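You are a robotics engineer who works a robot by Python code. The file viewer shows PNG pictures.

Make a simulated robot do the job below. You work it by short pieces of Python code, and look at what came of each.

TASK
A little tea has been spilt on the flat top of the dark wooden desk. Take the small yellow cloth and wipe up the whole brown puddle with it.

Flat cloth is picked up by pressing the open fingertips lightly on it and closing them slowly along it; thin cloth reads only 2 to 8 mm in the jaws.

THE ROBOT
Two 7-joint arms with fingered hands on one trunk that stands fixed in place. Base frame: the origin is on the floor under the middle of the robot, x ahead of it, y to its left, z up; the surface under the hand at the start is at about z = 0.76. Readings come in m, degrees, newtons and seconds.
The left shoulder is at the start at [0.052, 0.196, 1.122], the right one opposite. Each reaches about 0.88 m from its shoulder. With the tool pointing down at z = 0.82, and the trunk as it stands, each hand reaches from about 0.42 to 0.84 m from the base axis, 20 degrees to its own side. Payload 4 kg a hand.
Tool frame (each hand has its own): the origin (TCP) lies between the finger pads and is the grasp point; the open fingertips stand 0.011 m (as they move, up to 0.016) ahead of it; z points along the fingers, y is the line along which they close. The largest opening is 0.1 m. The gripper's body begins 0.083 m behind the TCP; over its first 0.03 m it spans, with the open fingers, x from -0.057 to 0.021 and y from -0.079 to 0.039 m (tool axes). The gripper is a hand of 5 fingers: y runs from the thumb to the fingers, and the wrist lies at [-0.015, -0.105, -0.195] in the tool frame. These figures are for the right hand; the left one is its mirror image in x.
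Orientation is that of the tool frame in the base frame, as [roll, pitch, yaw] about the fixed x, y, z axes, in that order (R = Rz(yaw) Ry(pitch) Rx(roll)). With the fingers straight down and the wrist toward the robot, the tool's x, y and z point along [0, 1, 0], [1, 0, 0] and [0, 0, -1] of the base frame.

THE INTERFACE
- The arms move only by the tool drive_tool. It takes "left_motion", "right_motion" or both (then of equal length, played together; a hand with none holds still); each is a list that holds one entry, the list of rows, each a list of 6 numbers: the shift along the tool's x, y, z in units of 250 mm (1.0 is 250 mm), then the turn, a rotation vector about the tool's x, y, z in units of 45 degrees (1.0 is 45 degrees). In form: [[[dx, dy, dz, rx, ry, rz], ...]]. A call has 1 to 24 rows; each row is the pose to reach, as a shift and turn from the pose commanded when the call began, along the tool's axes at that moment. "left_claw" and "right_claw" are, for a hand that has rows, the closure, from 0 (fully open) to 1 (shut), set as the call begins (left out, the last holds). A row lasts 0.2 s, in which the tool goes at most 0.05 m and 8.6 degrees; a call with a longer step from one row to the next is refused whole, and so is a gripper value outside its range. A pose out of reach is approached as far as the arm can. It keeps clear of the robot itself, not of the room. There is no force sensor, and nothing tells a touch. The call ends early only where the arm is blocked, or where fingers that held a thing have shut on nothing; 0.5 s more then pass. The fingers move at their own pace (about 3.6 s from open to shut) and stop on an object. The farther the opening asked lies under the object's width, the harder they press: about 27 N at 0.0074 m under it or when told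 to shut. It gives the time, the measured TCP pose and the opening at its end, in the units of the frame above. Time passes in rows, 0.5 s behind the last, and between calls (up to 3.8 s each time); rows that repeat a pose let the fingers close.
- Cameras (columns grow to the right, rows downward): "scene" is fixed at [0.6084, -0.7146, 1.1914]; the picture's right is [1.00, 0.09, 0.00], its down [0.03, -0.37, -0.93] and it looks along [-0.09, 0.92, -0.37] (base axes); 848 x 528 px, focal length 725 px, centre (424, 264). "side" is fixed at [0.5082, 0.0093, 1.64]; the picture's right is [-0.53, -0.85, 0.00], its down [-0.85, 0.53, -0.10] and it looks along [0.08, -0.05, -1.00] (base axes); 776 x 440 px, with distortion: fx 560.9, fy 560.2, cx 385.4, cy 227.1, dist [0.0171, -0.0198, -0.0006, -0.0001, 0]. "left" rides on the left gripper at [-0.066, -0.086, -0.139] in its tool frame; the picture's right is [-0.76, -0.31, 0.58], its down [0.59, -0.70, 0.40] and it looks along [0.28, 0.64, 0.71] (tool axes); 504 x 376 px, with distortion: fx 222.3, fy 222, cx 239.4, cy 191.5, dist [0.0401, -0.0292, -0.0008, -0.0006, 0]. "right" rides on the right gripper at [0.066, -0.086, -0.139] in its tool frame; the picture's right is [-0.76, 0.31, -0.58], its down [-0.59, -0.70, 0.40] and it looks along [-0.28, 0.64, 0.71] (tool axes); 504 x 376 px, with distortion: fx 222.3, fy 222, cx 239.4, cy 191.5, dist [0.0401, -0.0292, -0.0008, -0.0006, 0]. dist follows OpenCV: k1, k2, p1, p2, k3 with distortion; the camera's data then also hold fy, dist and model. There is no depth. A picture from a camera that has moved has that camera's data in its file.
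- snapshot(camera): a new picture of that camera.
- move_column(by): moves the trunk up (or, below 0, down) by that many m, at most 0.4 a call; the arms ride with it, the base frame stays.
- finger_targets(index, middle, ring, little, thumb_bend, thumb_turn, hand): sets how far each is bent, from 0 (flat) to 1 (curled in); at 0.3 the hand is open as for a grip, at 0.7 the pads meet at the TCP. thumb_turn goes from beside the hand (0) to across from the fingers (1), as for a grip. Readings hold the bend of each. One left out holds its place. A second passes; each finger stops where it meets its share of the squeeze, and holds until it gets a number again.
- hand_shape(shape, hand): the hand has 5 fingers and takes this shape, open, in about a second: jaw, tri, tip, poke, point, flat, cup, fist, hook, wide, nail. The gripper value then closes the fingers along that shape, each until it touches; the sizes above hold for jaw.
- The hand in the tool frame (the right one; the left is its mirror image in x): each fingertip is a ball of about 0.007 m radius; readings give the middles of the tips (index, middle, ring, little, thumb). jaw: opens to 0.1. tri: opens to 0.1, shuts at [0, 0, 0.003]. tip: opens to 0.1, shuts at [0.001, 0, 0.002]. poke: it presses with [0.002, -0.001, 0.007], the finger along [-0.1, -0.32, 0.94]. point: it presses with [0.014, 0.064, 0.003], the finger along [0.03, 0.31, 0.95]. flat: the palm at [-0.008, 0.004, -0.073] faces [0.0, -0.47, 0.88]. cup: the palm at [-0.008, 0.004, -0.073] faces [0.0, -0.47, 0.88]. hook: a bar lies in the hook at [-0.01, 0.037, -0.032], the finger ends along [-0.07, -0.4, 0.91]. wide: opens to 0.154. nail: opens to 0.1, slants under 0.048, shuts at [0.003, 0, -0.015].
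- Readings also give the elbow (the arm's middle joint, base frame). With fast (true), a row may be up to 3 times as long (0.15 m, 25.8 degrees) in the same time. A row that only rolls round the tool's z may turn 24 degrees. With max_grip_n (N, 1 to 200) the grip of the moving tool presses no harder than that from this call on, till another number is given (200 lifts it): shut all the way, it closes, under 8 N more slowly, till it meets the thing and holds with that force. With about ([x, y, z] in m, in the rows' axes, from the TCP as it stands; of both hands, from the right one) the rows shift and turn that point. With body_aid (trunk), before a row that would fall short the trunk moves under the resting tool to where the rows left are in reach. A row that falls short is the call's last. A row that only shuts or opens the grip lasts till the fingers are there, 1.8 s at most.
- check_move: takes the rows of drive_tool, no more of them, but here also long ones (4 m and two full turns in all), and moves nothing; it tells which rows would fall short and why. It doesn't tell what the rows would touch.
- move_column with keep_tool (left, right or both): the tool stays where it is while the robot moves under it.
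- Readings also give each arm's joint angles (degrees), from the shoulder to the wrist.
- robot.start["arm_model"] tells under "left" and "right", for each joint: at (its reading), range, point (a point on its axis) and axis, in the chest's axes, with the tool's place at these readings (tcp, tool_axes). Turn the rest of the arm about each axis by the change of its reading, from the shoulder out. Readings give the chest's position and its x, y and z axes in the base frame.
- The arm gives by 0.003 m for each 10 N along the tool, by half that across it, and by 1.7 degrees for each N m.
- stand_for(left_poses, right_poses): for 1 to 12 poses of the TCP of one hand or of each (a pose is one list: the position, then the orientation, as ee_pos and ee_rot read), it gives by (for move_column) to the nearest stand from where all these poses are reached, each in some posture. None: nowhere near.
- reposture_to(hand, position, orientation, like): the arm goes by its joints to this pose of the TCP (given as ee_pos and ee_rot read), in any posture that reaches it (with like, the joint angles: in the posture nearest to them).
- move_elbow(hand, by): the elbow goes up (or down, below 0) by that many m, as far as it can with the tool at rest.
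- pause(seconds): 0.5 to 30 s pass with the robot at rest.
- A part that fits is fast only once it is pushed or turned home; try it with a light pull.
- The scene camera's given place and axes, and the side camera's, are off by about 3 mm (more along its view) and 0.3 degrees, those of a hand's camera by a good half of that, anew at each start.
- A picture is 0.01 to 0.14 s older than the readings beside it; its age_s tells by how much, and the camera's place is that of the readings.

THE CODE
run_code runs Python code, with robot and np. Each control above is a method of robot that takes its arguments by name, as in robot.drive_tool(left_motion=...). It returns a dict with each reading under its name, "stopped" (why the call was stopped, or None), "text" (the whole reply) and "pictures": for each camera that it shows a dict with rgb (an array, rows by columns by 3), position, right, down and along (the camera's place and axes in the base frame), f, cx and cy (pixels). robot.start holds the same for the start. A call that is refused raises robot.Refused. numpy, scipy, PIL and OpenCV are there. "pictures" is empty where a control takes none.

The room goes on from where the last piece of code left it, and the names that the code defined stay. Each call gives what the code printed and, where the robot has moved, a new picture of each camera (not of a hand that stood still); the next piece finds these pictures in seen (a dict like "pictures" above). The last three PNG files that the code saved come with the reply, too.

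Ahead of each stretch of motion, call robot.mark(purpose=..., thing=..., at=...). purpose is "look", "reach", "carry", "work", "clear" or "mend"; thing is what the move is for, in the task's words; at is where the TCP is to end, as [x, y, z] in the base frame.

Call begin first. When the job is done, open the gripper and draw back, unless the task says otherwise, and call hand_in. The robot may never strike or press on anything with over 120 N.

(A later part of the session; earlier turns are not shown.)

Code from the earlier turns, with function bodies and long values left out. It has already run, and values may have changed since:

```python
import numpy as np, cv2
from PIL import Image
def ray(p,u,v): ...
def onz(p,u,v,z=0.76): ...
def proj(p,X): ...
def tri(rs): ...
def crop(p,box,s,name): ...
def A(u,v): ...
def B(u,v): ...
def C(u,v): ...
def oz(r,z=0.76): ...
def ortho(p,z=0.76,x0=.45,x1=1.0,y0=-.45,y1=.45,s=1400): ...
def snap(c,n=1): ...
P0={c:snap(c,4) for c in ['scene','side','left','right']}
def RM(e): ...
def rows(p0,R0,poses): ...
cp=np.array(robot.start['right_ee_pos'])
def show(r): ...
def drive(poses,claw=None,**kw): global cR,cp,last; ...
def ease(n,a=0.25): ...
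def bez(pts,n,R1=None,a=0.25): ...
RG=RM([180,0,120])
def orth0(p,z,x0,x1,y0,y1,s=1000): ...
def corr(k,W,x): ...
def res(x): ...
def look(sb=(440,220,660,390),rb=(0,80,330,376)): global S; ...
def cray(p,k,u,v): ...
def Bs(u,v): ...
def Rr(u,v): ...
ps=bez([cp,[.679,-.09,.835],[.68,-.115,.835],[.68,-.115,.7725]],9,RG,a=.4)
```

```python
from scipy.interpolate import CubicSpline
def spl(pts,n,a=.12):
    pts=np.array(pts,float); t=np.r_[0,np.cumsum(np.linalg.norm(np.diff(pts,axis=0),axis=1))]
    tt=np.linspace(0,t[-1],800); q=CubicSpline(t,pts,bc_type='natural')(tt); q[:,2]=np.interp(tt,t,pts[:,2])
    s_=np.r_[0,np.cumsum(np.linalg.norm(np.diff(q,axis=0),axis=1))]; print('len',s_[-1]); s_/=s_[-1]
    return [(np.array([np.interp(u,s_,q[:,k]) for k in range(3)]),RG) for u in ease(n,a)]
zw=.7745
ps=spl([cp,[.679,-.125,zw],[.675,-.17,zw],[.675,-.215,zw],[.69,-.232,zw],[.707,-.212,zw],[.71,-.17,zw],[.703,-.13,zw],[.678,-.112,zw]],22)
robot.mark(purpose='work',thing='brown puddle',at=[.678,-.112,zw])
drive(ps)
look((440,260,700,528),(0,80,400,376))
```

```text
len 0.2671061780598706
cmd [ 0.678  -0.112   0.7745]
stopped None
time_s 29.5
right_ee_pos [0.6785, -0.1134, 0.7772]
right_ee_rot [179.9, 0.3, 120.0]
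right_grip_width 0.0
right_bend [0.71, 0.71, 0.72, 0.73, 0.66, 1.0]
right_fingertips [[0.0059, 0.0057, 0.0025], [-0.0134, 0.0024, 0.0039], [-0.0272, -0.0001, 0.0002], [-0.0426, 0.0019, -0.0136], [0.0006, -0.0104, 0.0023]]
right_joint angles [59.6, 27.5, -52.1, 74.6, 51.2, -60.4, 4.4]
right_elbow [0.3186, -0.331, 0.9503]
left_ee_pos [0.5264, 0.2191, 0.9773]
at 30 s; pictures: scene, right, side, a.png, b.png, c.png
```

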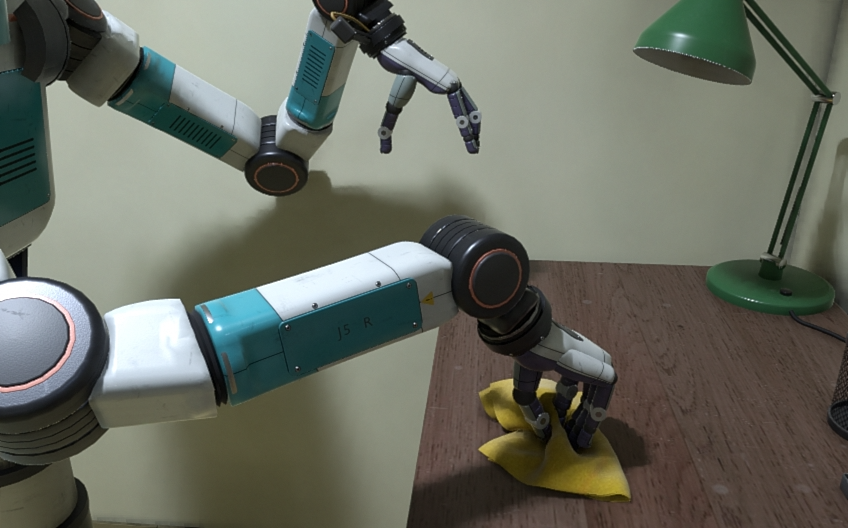

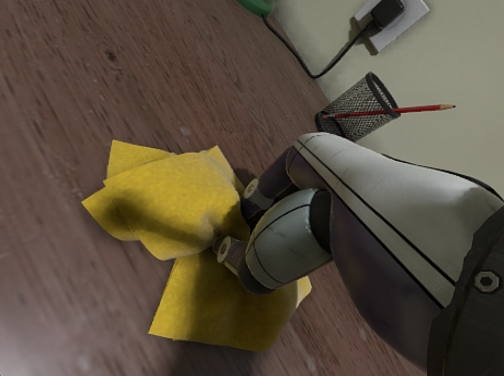

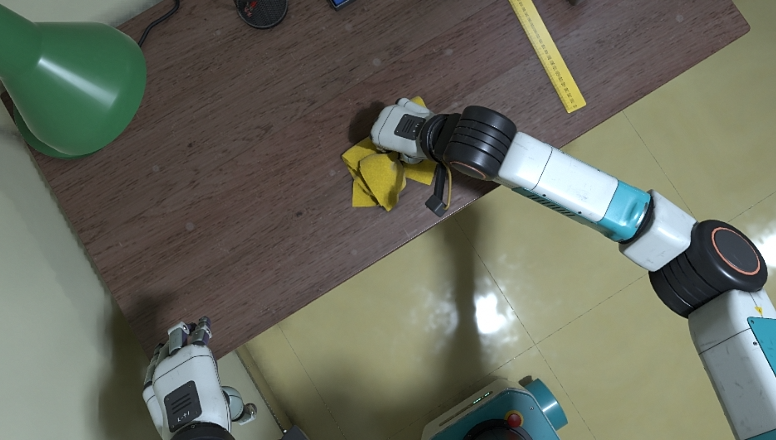

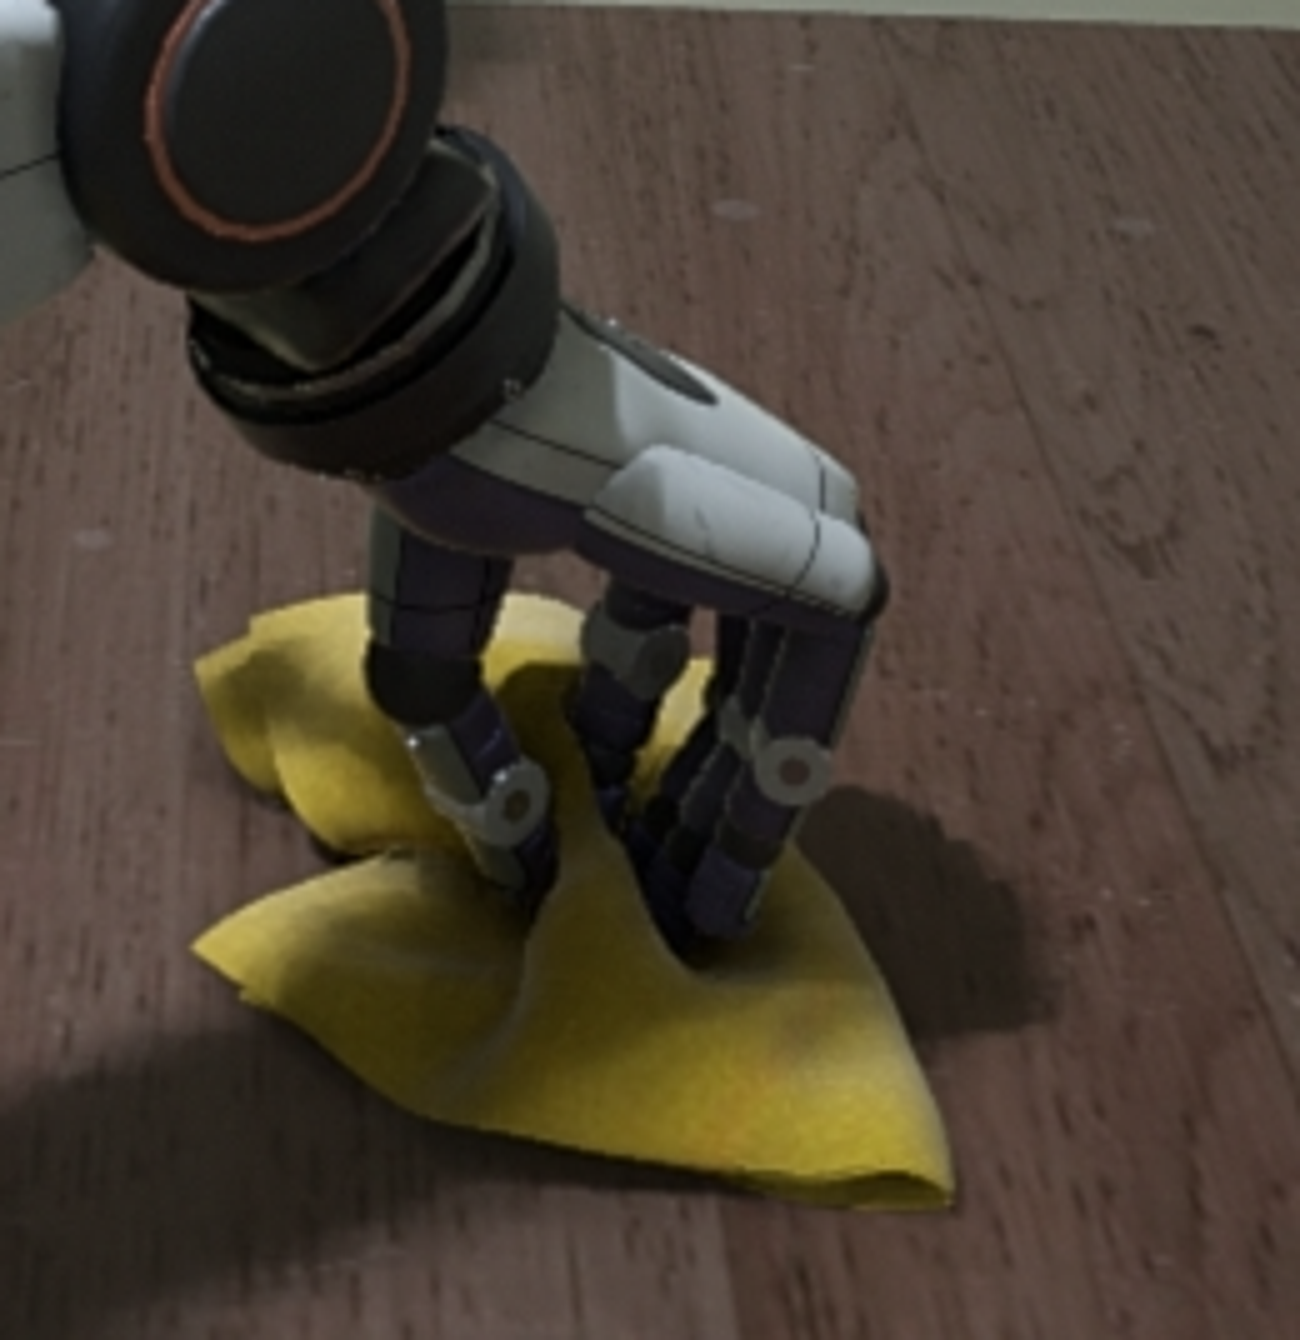

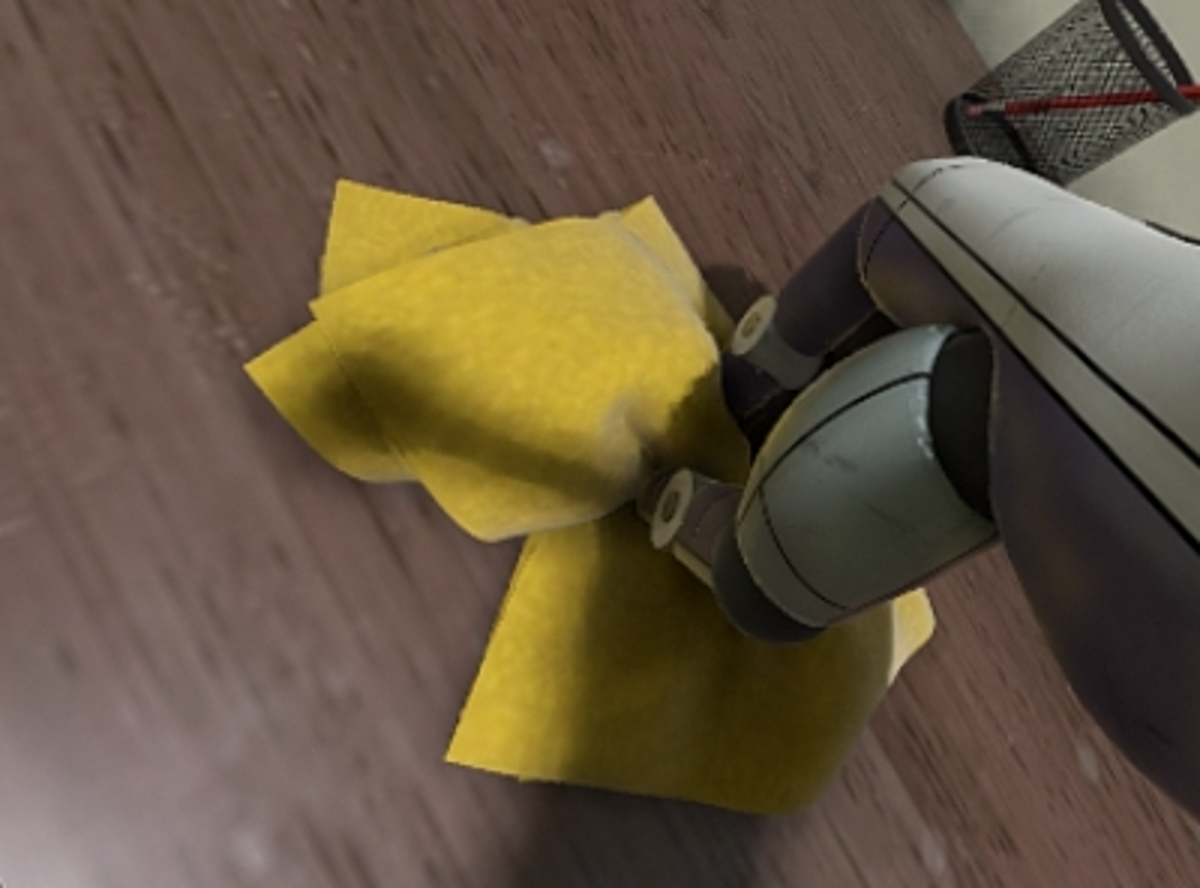

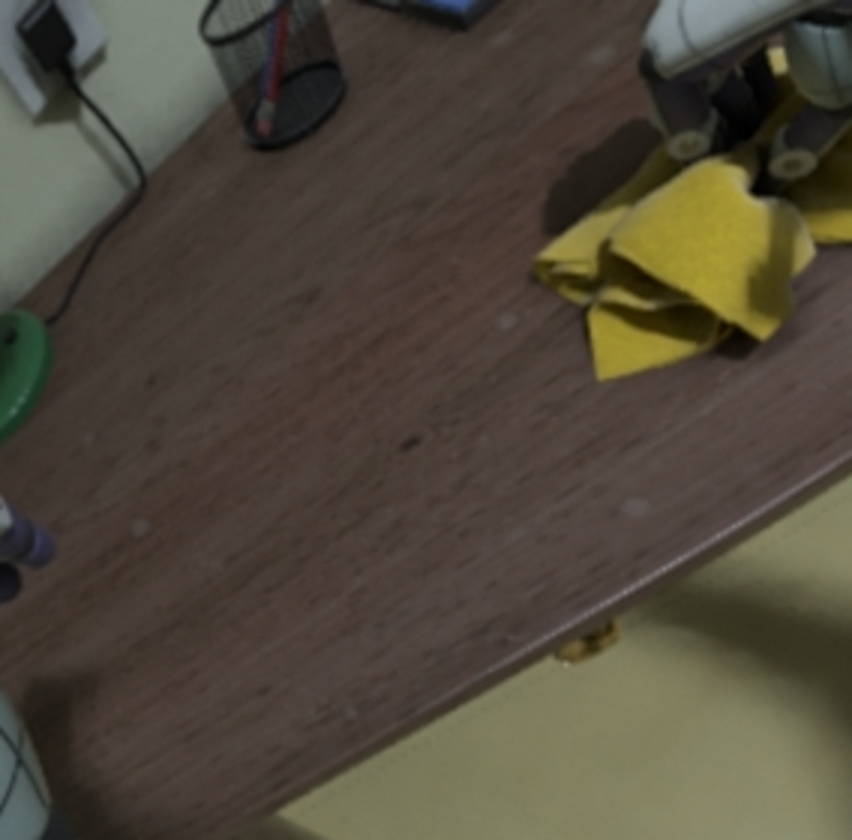

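```python
ps=spl([cp,[.654,-.127,zw],[.645,-.165,zw],[.649,-.208,zw],[.666,-.226,zw],[.681,-.203,zw],[.682,-.16,zw],[.68,-.11,zw]],20)
robot.mark(purpose='work',thing='brown puddle',at=[.68,-.11,zw])
drive(ps)
if last['stopped'] is None:
    robot.mark(purpose='carry',thing='small yellow cloth',at=[0.678,0.112,0.822])
    drive(bez([cp,[.68,-.10,.85],[.679,.04,.85],[.678,.112,.822]],10,RG,a=.35))
look((440,220,700,528),(0,80,400,376))
```

```text
len 0.259953010775376
cmd [ 0.68   -0.11    0.7745]
stopped None
time_s 34.0
right_ee_pos [0.678, -0.1104, 0.7776]
right_ee_rot [-180.0, 0.3, 120.0]
right_grip_width 0.0
right_bend [0.71, 0.71, 0.72, 0.73, 0.66, 1.0]
right_fingertips [[0.0059, 0.0057, 0.0025], [-0.0134, 0.0024, 0.0039], [-0.0272, -0.0001, 0.0002], [-0.0426, 0.0019, -0.0136], [0.0006, -0.0104, 0.0023]]
right_joint angles [60.0, 27.1, -52.3, 74.2, 51.2, -60.4, 4.5]
right_elbow [0.3166, -0.33, 0.9484]
left_ee_pos [0.5262, 0.2191, 0.9774]
cmd [0.678 0.112 0.822]
stopped None
time_s 36.5
right_ee_pos [0.6763, 0.1116, 0.8238]
right_ee_rot [-179.9, 0.2, 119.9]
right_grip_width 0.0
right_bend [0.71, 0.71, 0.72, 0.73, 0.66, 1.0]
right_fingertips [[0.0059, 0.0057, 0.0025], [-0.0134, 0.0024, 0.0039], [-0.0272, -0.0001, 0.0002], [-0.0426, 0.0019, -0.0136], [0.0006, -0.0104, 0.0023]]
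right_joint angles [69.4, 0.6, -58.8, 60.4, 38.8, -65.3, 20.3]
right_elbow [0.366, -0.1737, 0.9787]
left_ee_pos [0.5265, 0.2192, 0.9772]
at 36 s; pictures: scene, right, side, a.png, b.png, c.png
```

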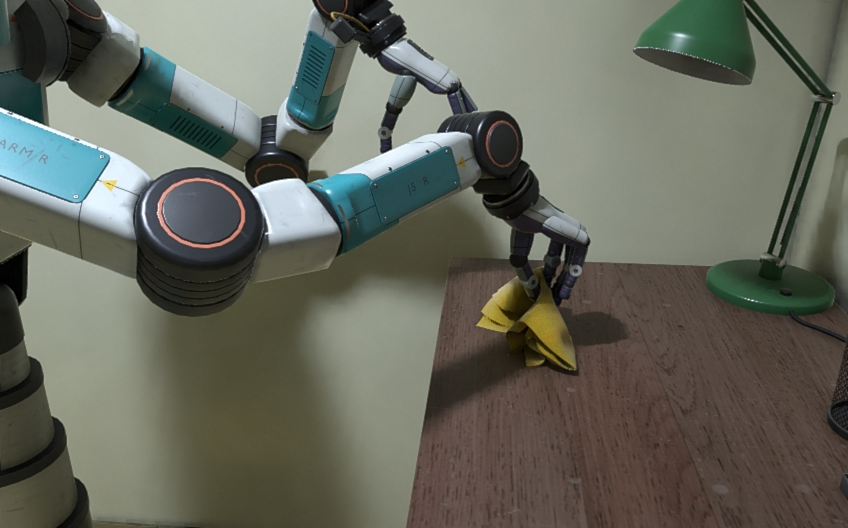

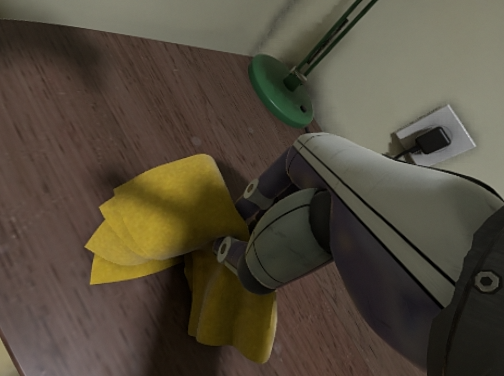

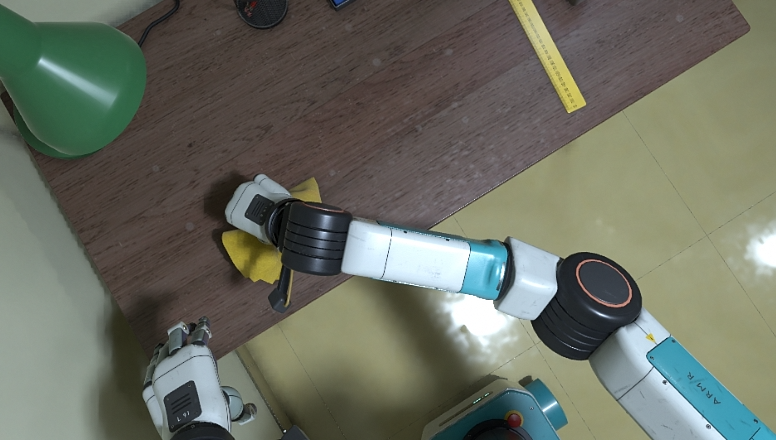

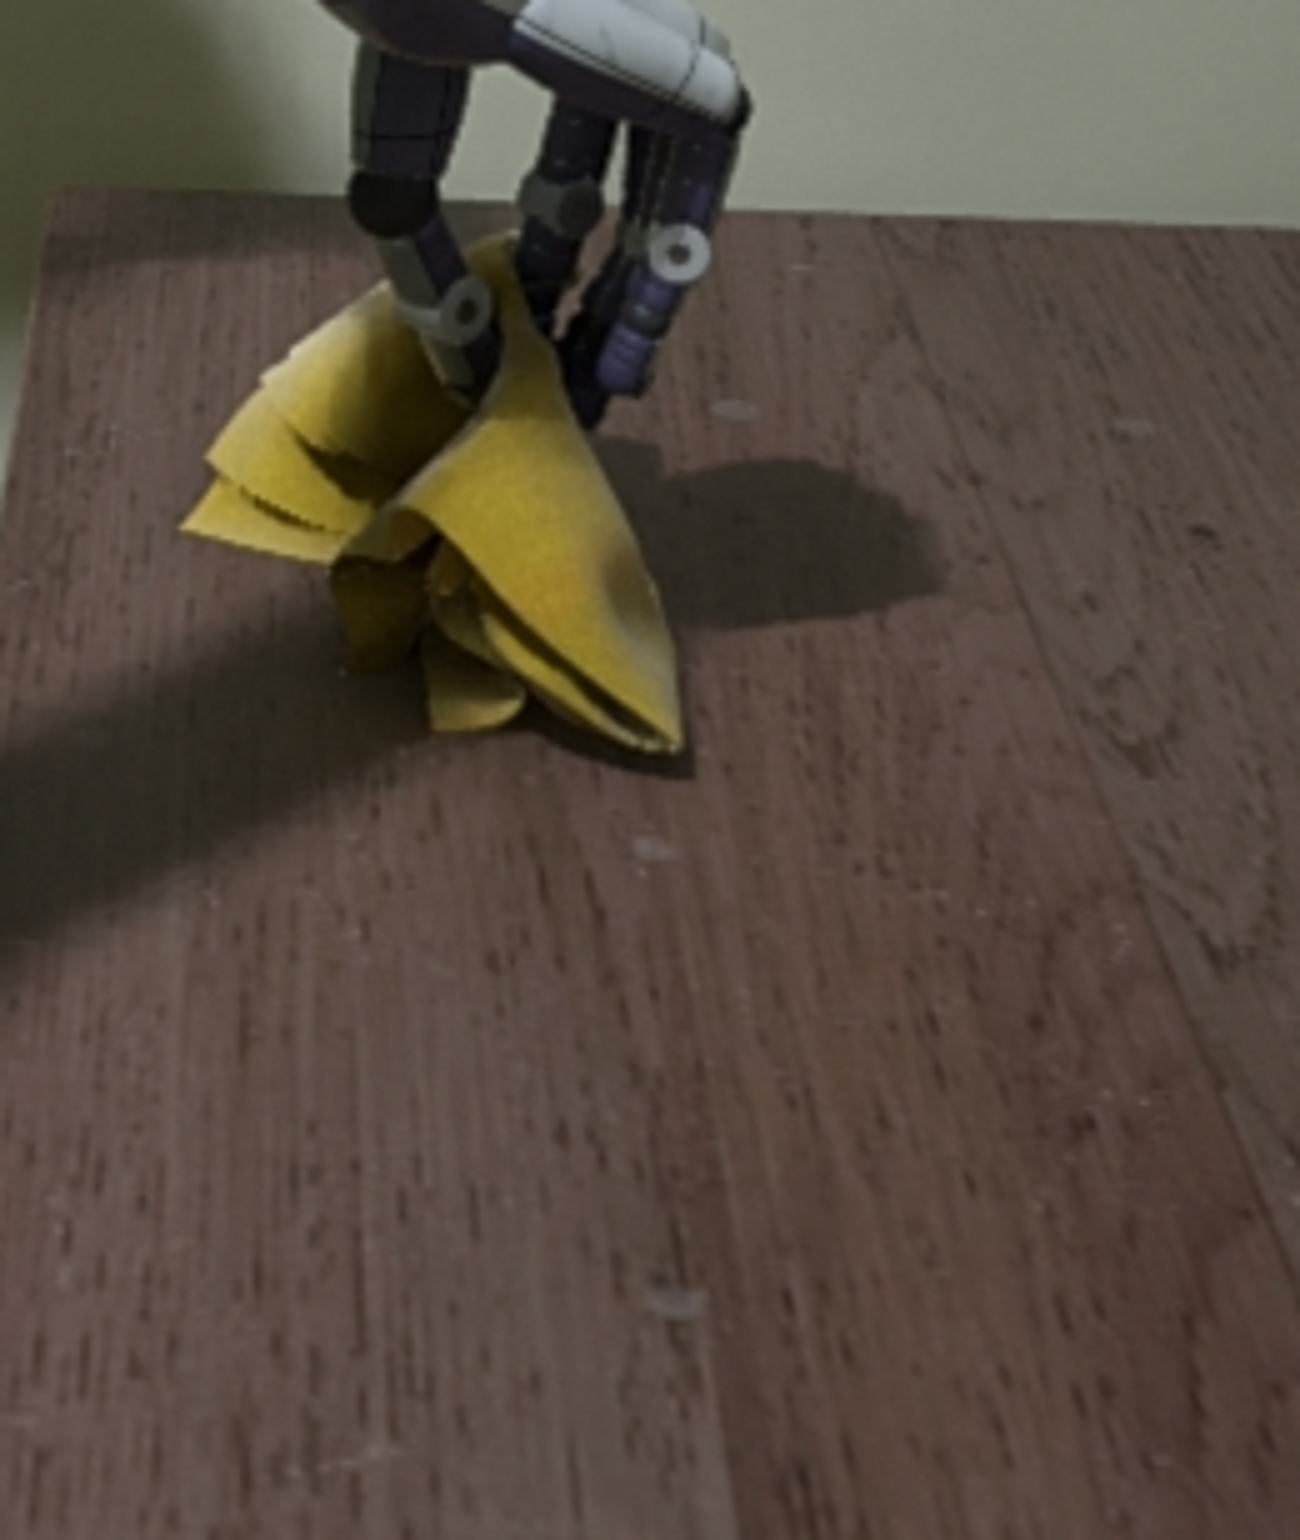

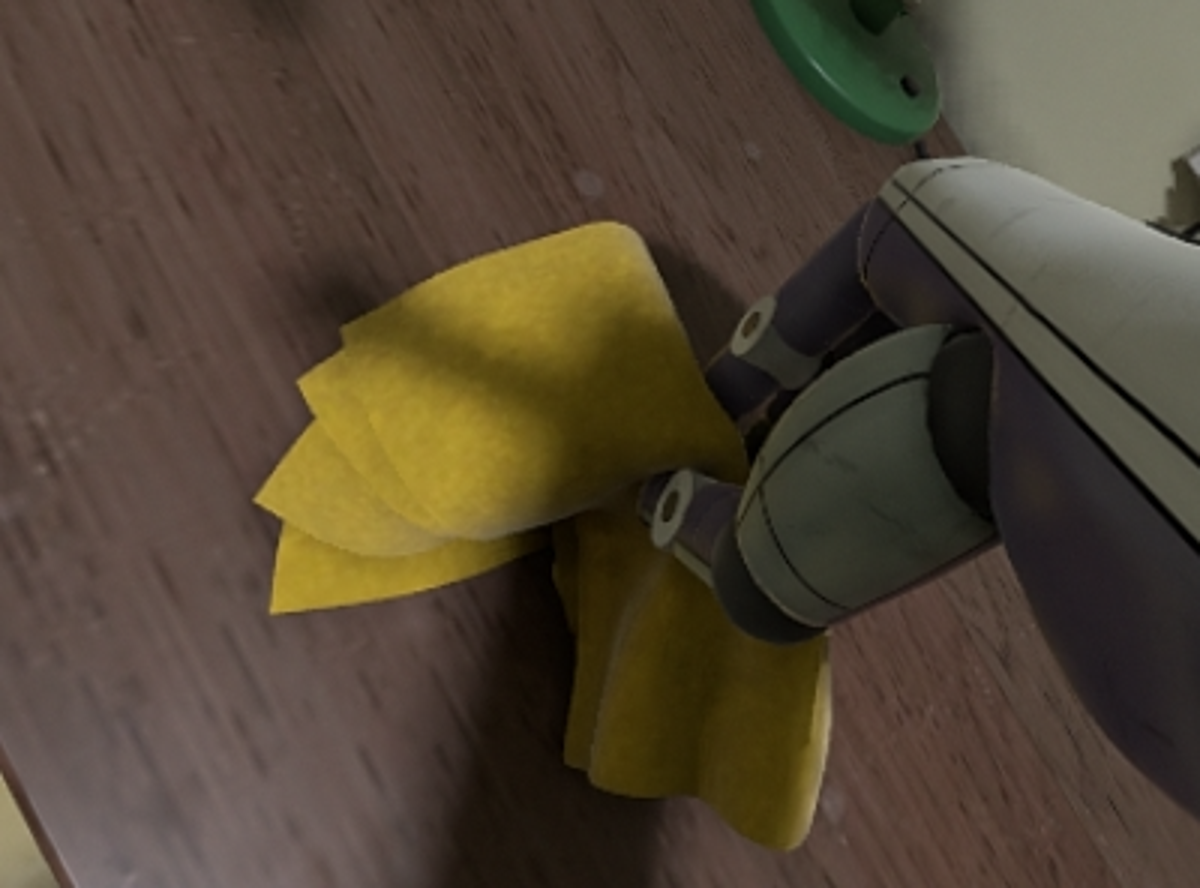

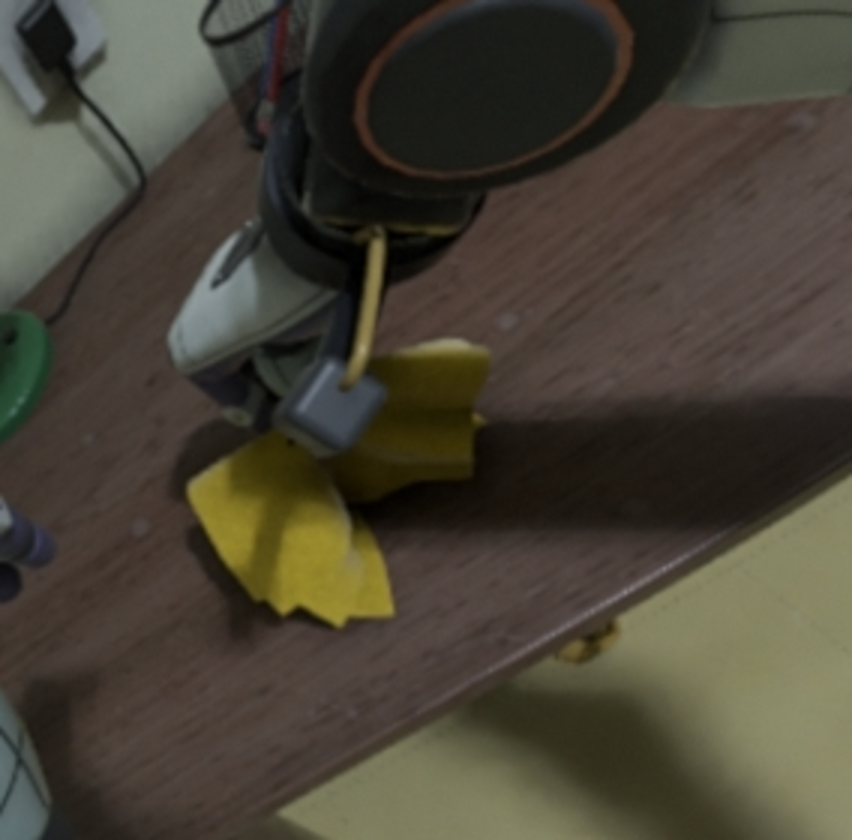

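```python
N={c:snap(c,6) for c in ['scene','side']}
def chroma(p):
    a=cv2.GaussianBlur(p['rgb'].astype(np.float32),(0,0),1.0)+3
    return np.log(a[...,1]/a[...,2])
out=[]
for c,(x0,y0,x1,y1) in dict(side=(330,40,570,220),scene=(440,348,680,528)).items():
    d=chroma(N[c]); d=d-np.median(d[y0:y1,x0:x1]); d0=chroma(P0[c]); d0-=np.median(d0[y0:y1,x0:x1])
    f=lambda d: np.repeat(np.clip(128+d*900,0,255).astype(np.uint8)[y0:y1,x0:x1,None],3,2)
    out.append(np.hstack([f(d0),f(d)]))
Image.fromarray(cv2.resize(np.vstack(out),None,fx=3,fy=3)).save('a.png')
crop(N['side'],(330,40,570,220),5,'b.png')
```

```text
at 36 s; pictures: a.png, b.png
```

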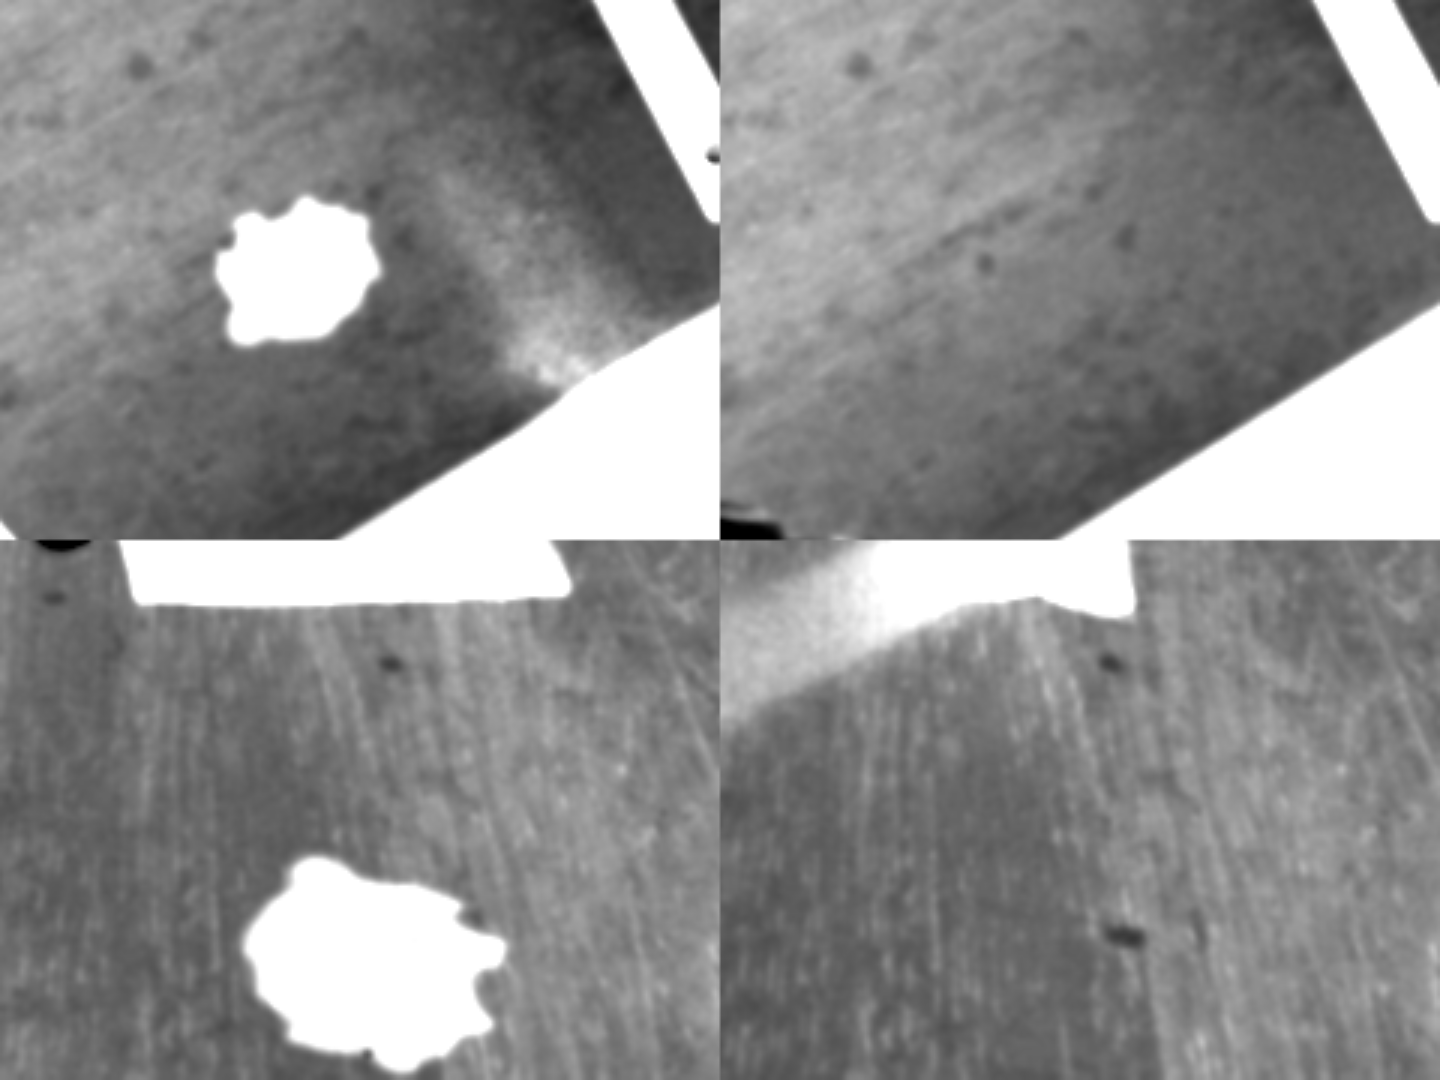

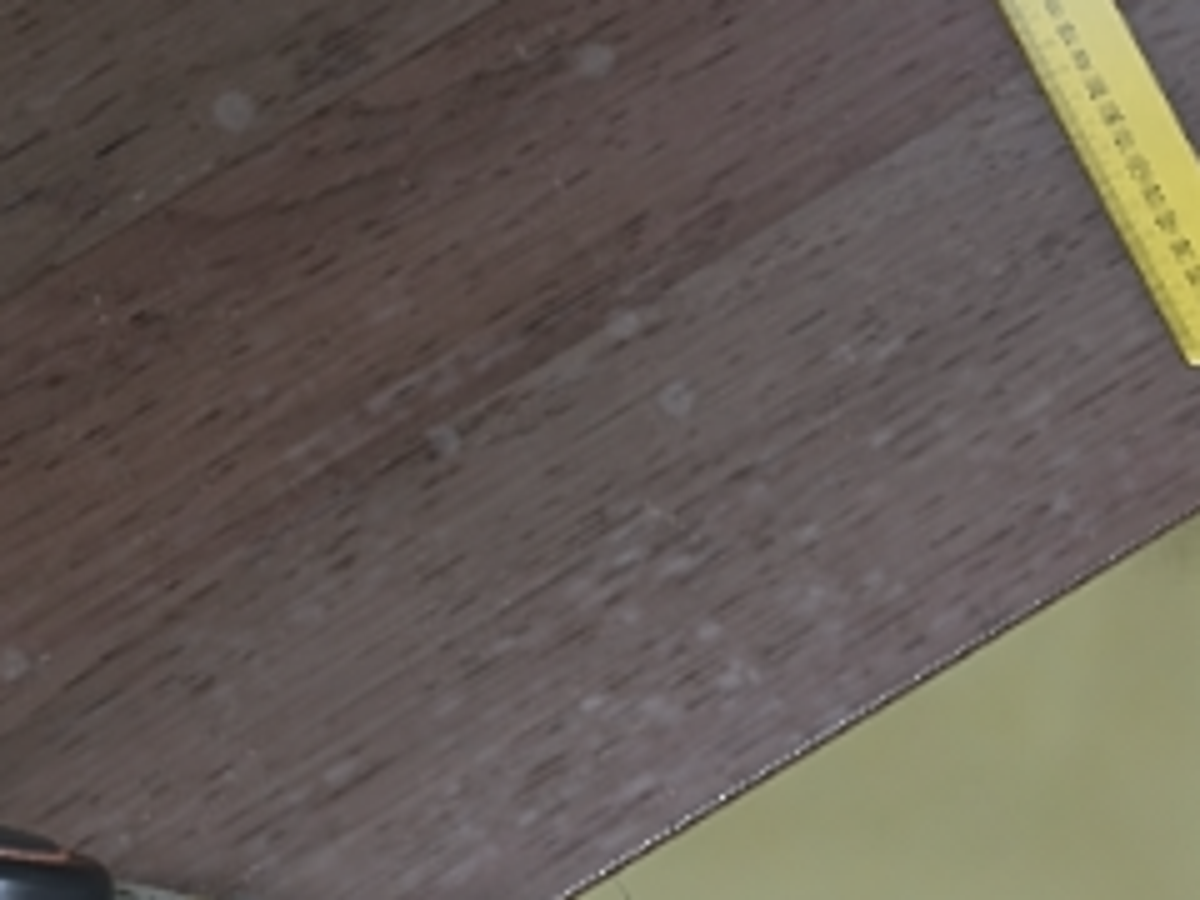

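```python
robot.mark(purpose='carry',thing='small yellow cloth',at=[0.682,0.119,0.781])
drive(bez([cp,[.681,.119,.81],[.682,.119,.781]],5,RG,a=.45))
robot.mark(purpose='clear',thing='small yellow cloth',at=[0.678,0.105,0.85])
ps=[(np.array([.682,.119,z]),RG) for z in (.781,.7815,.782,.783,.785,.789,.795,.803,.814)]+[(np.array(p),RG) for p in ([.681,.117,.828],[.68,.112,.841],[.678,.105,.85])]
drive(ps,0.0)
look((440,160,700,400),(0,80,400,376))
```

```text
cmd [0.682 0.119 0.781]
stopped None
time_s 37.8
right_ee_pos [0.68, 0.1181, 0.7838]
right_ee_rot [-179.9, 0.2, 119.9]
right_grip_width 0.0
right_bend [0.71, 0.71, 0.72, 0.73, 0.66, 1.0]
right_fingertips [[0.0059, 0.0057, 0.0025], [-0.0134, 0.0024, 0.0039], [-0.0272, -0.0001, 0.0002], [-0.0426, 0.0019, -0.0136], [0.0006, -0.0104, 0.0023]]
right_joint angles [67.4, -1.9, -59.4, 54.0, 37.4, -59.9, 18.6]
right_elbow [0.3579, -0.1603, 0.974]
left_ee_pos [0.5261, 0.2192, 0.9774]
cmd [0.678 0.105 0.85 ]
stopped None
time_s 41.4
right_ee_pos [0.6769, 0.1048, 0.8512]
right_ee_rot [-179.9, 0.2, 119.9]
right_grip_width 0.0993
right_bend [0.3, 0.3, 0.29, 0.3, 0.28, 0.98]
right_fingertips [[0.0058, 0.0559, 0.0004], [-0.0116, 0.0571, 0.0044], [-0.0274, 0.0583, 0.0016], [-0.043, 0.0531, -0.021], [-0.0003, -0.0576, 0.0037]]
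right_joint angles [71.3, 1.9, -58.1, 62.7, 40.5, -68.1, 20.4]
right_elbow [0.3744, -0.1798, 0.9908]
left_ee_pos [0.5265, 0.2193, 0.977]
at 41 s; pictures: scene, right, side, a.png, b.png, c.png
```

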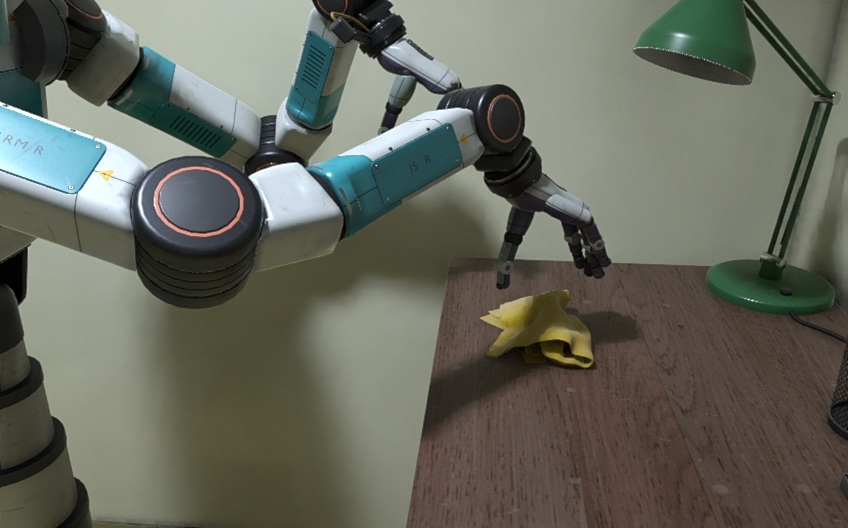

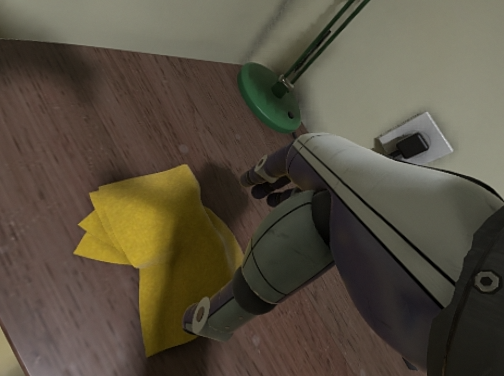

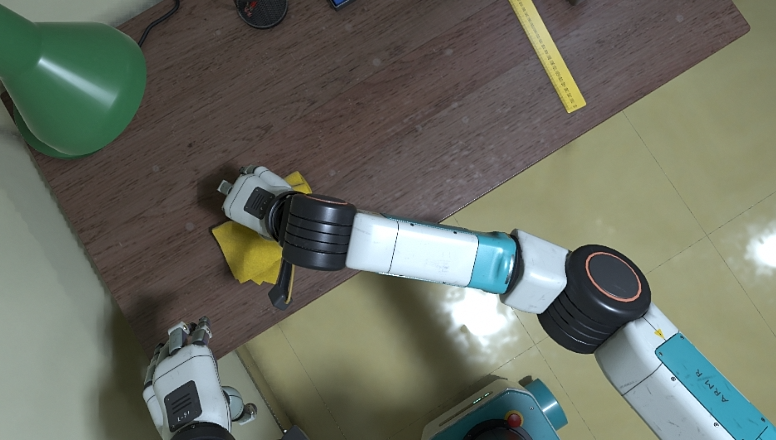

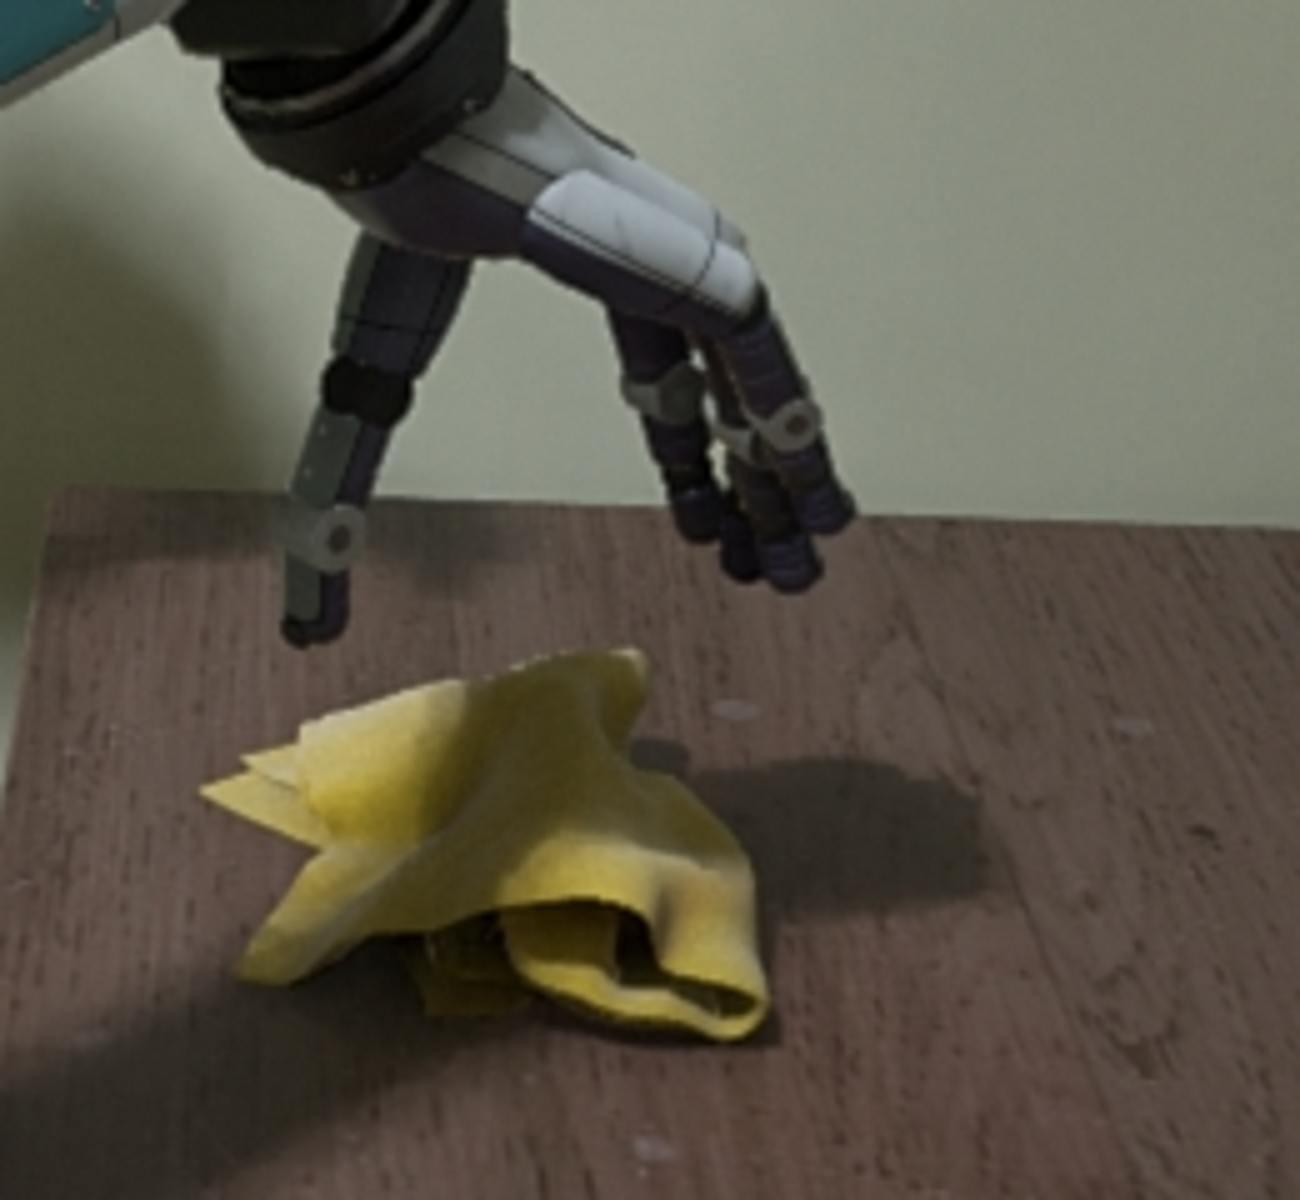

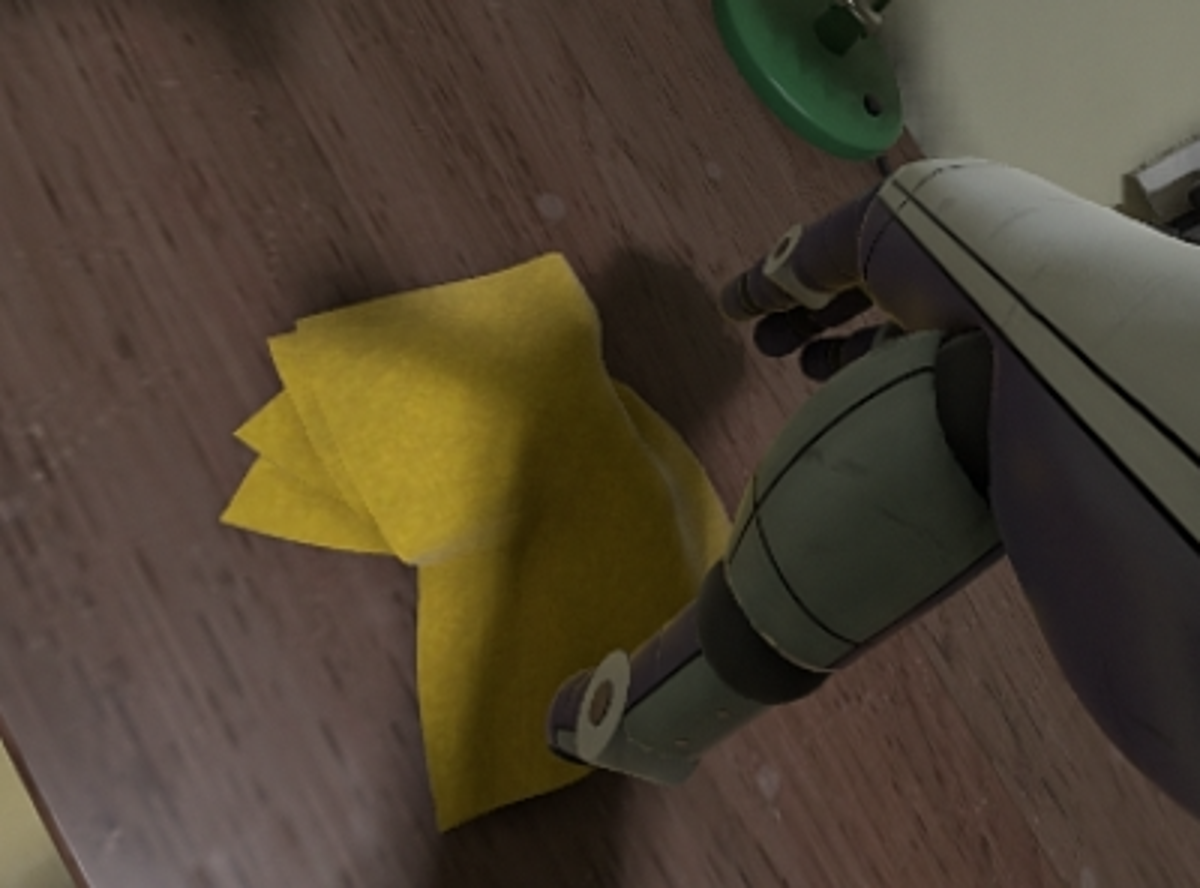

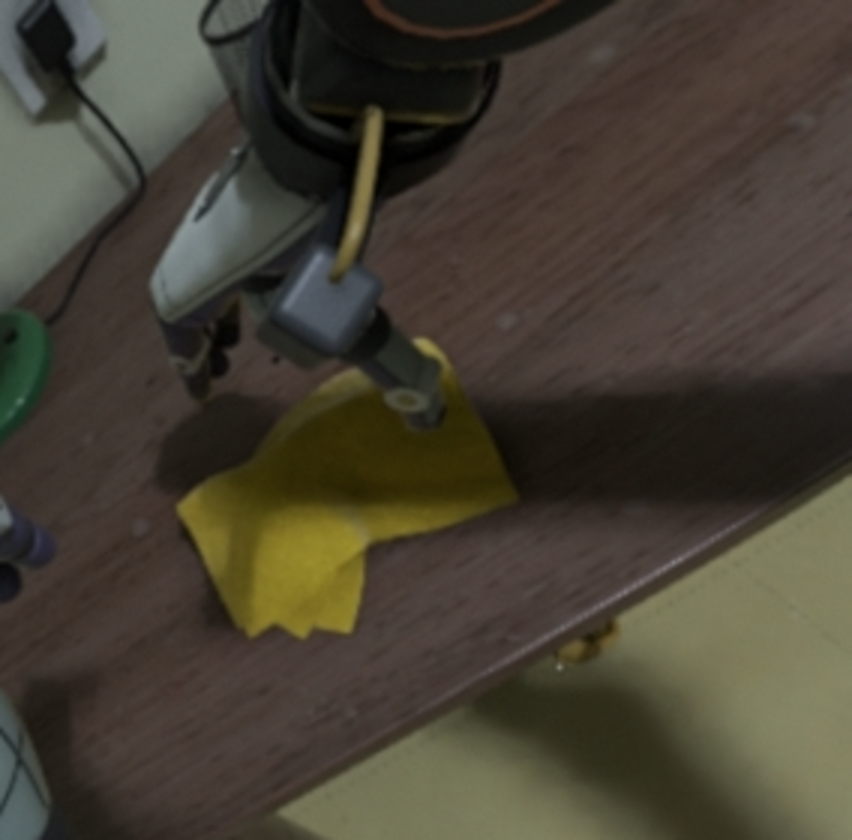

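```python
robot.mark(purpose='clear',thing='small yellow cloth',at=[0.57,-0.05,0.95])
drive(bez([cp,[.655,.04,.92],[.57,-.05,.95]],8,RM([180,0,110]),a=.35))
crop(snap('side',3),(160,50,560,340),3,'a.png')
```

```text
cmd [ 0.57 -0.05  0.95]
stopped None
time_s 43.4
right_ee_pos [0.5661, -0.0518, 0.9498]
right_ee_rot [179.8, -0.1, 110.2]
right_grip_width 0.0993
right_bend [0.3, 0.3, 0.29, 0.3, 0.28, 0.98]
right_fingertips [[0.0058, 0.0559, 0.0004], [-0.0116, 0.0571, 0.0044], [-0.0274, 0.0583, 0.0016], [-0.0439, 0.0539, -0.0214], [-0.0003, -0.0576, 0.0037]]
right_joint angles [67.0, 28.9, -48.5, 109.4, 46.1, -93.1, 37.9]
right_elbow [0.3324, -0.3394, 0.9888]
left_ee_pos [0.5265, 0.2192, 0.9772]
at 43 s; pictures: scene, right, side, a.png
```

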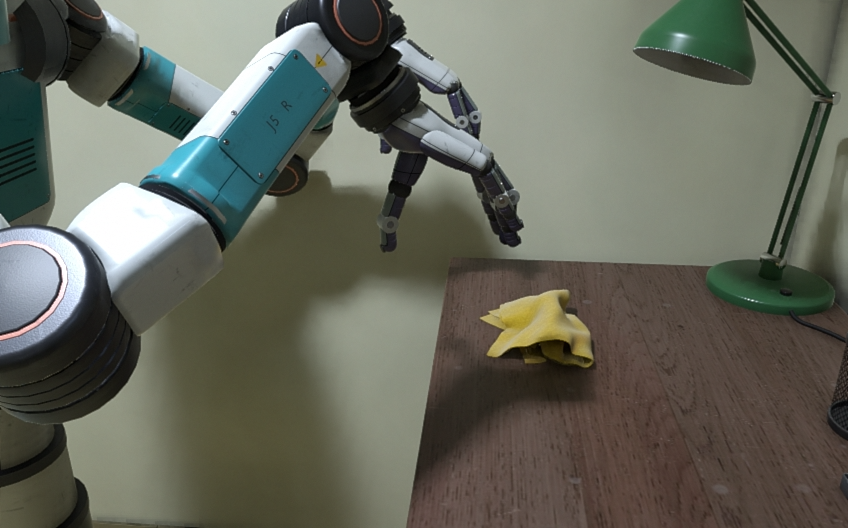

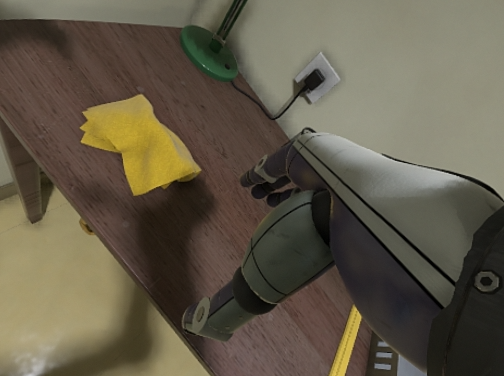

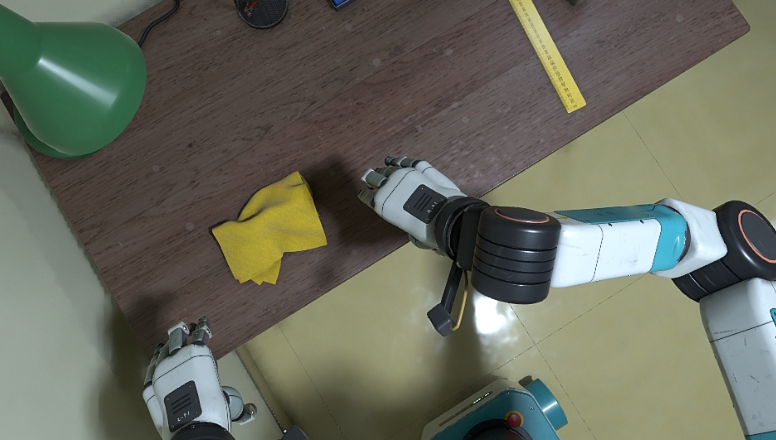

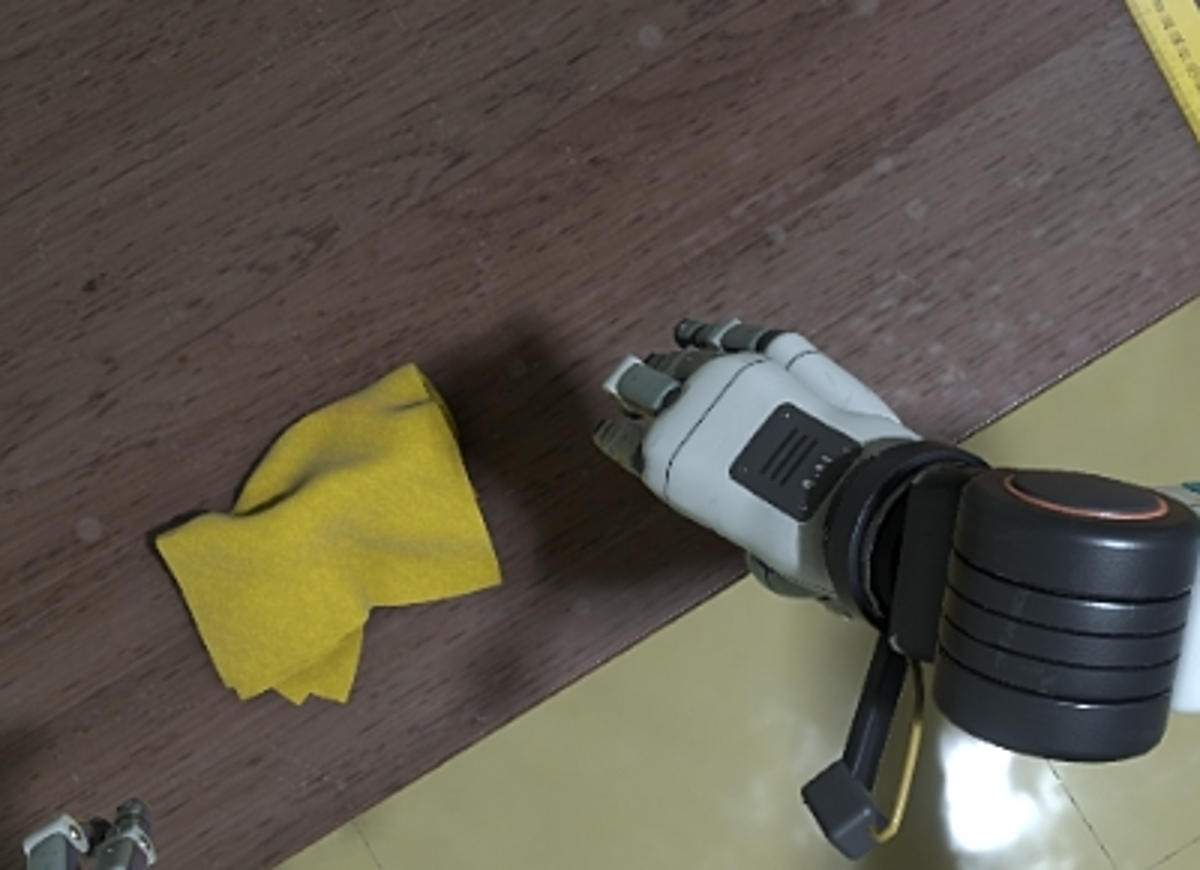

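Request:
hand_in()

```text
Handed in.
```

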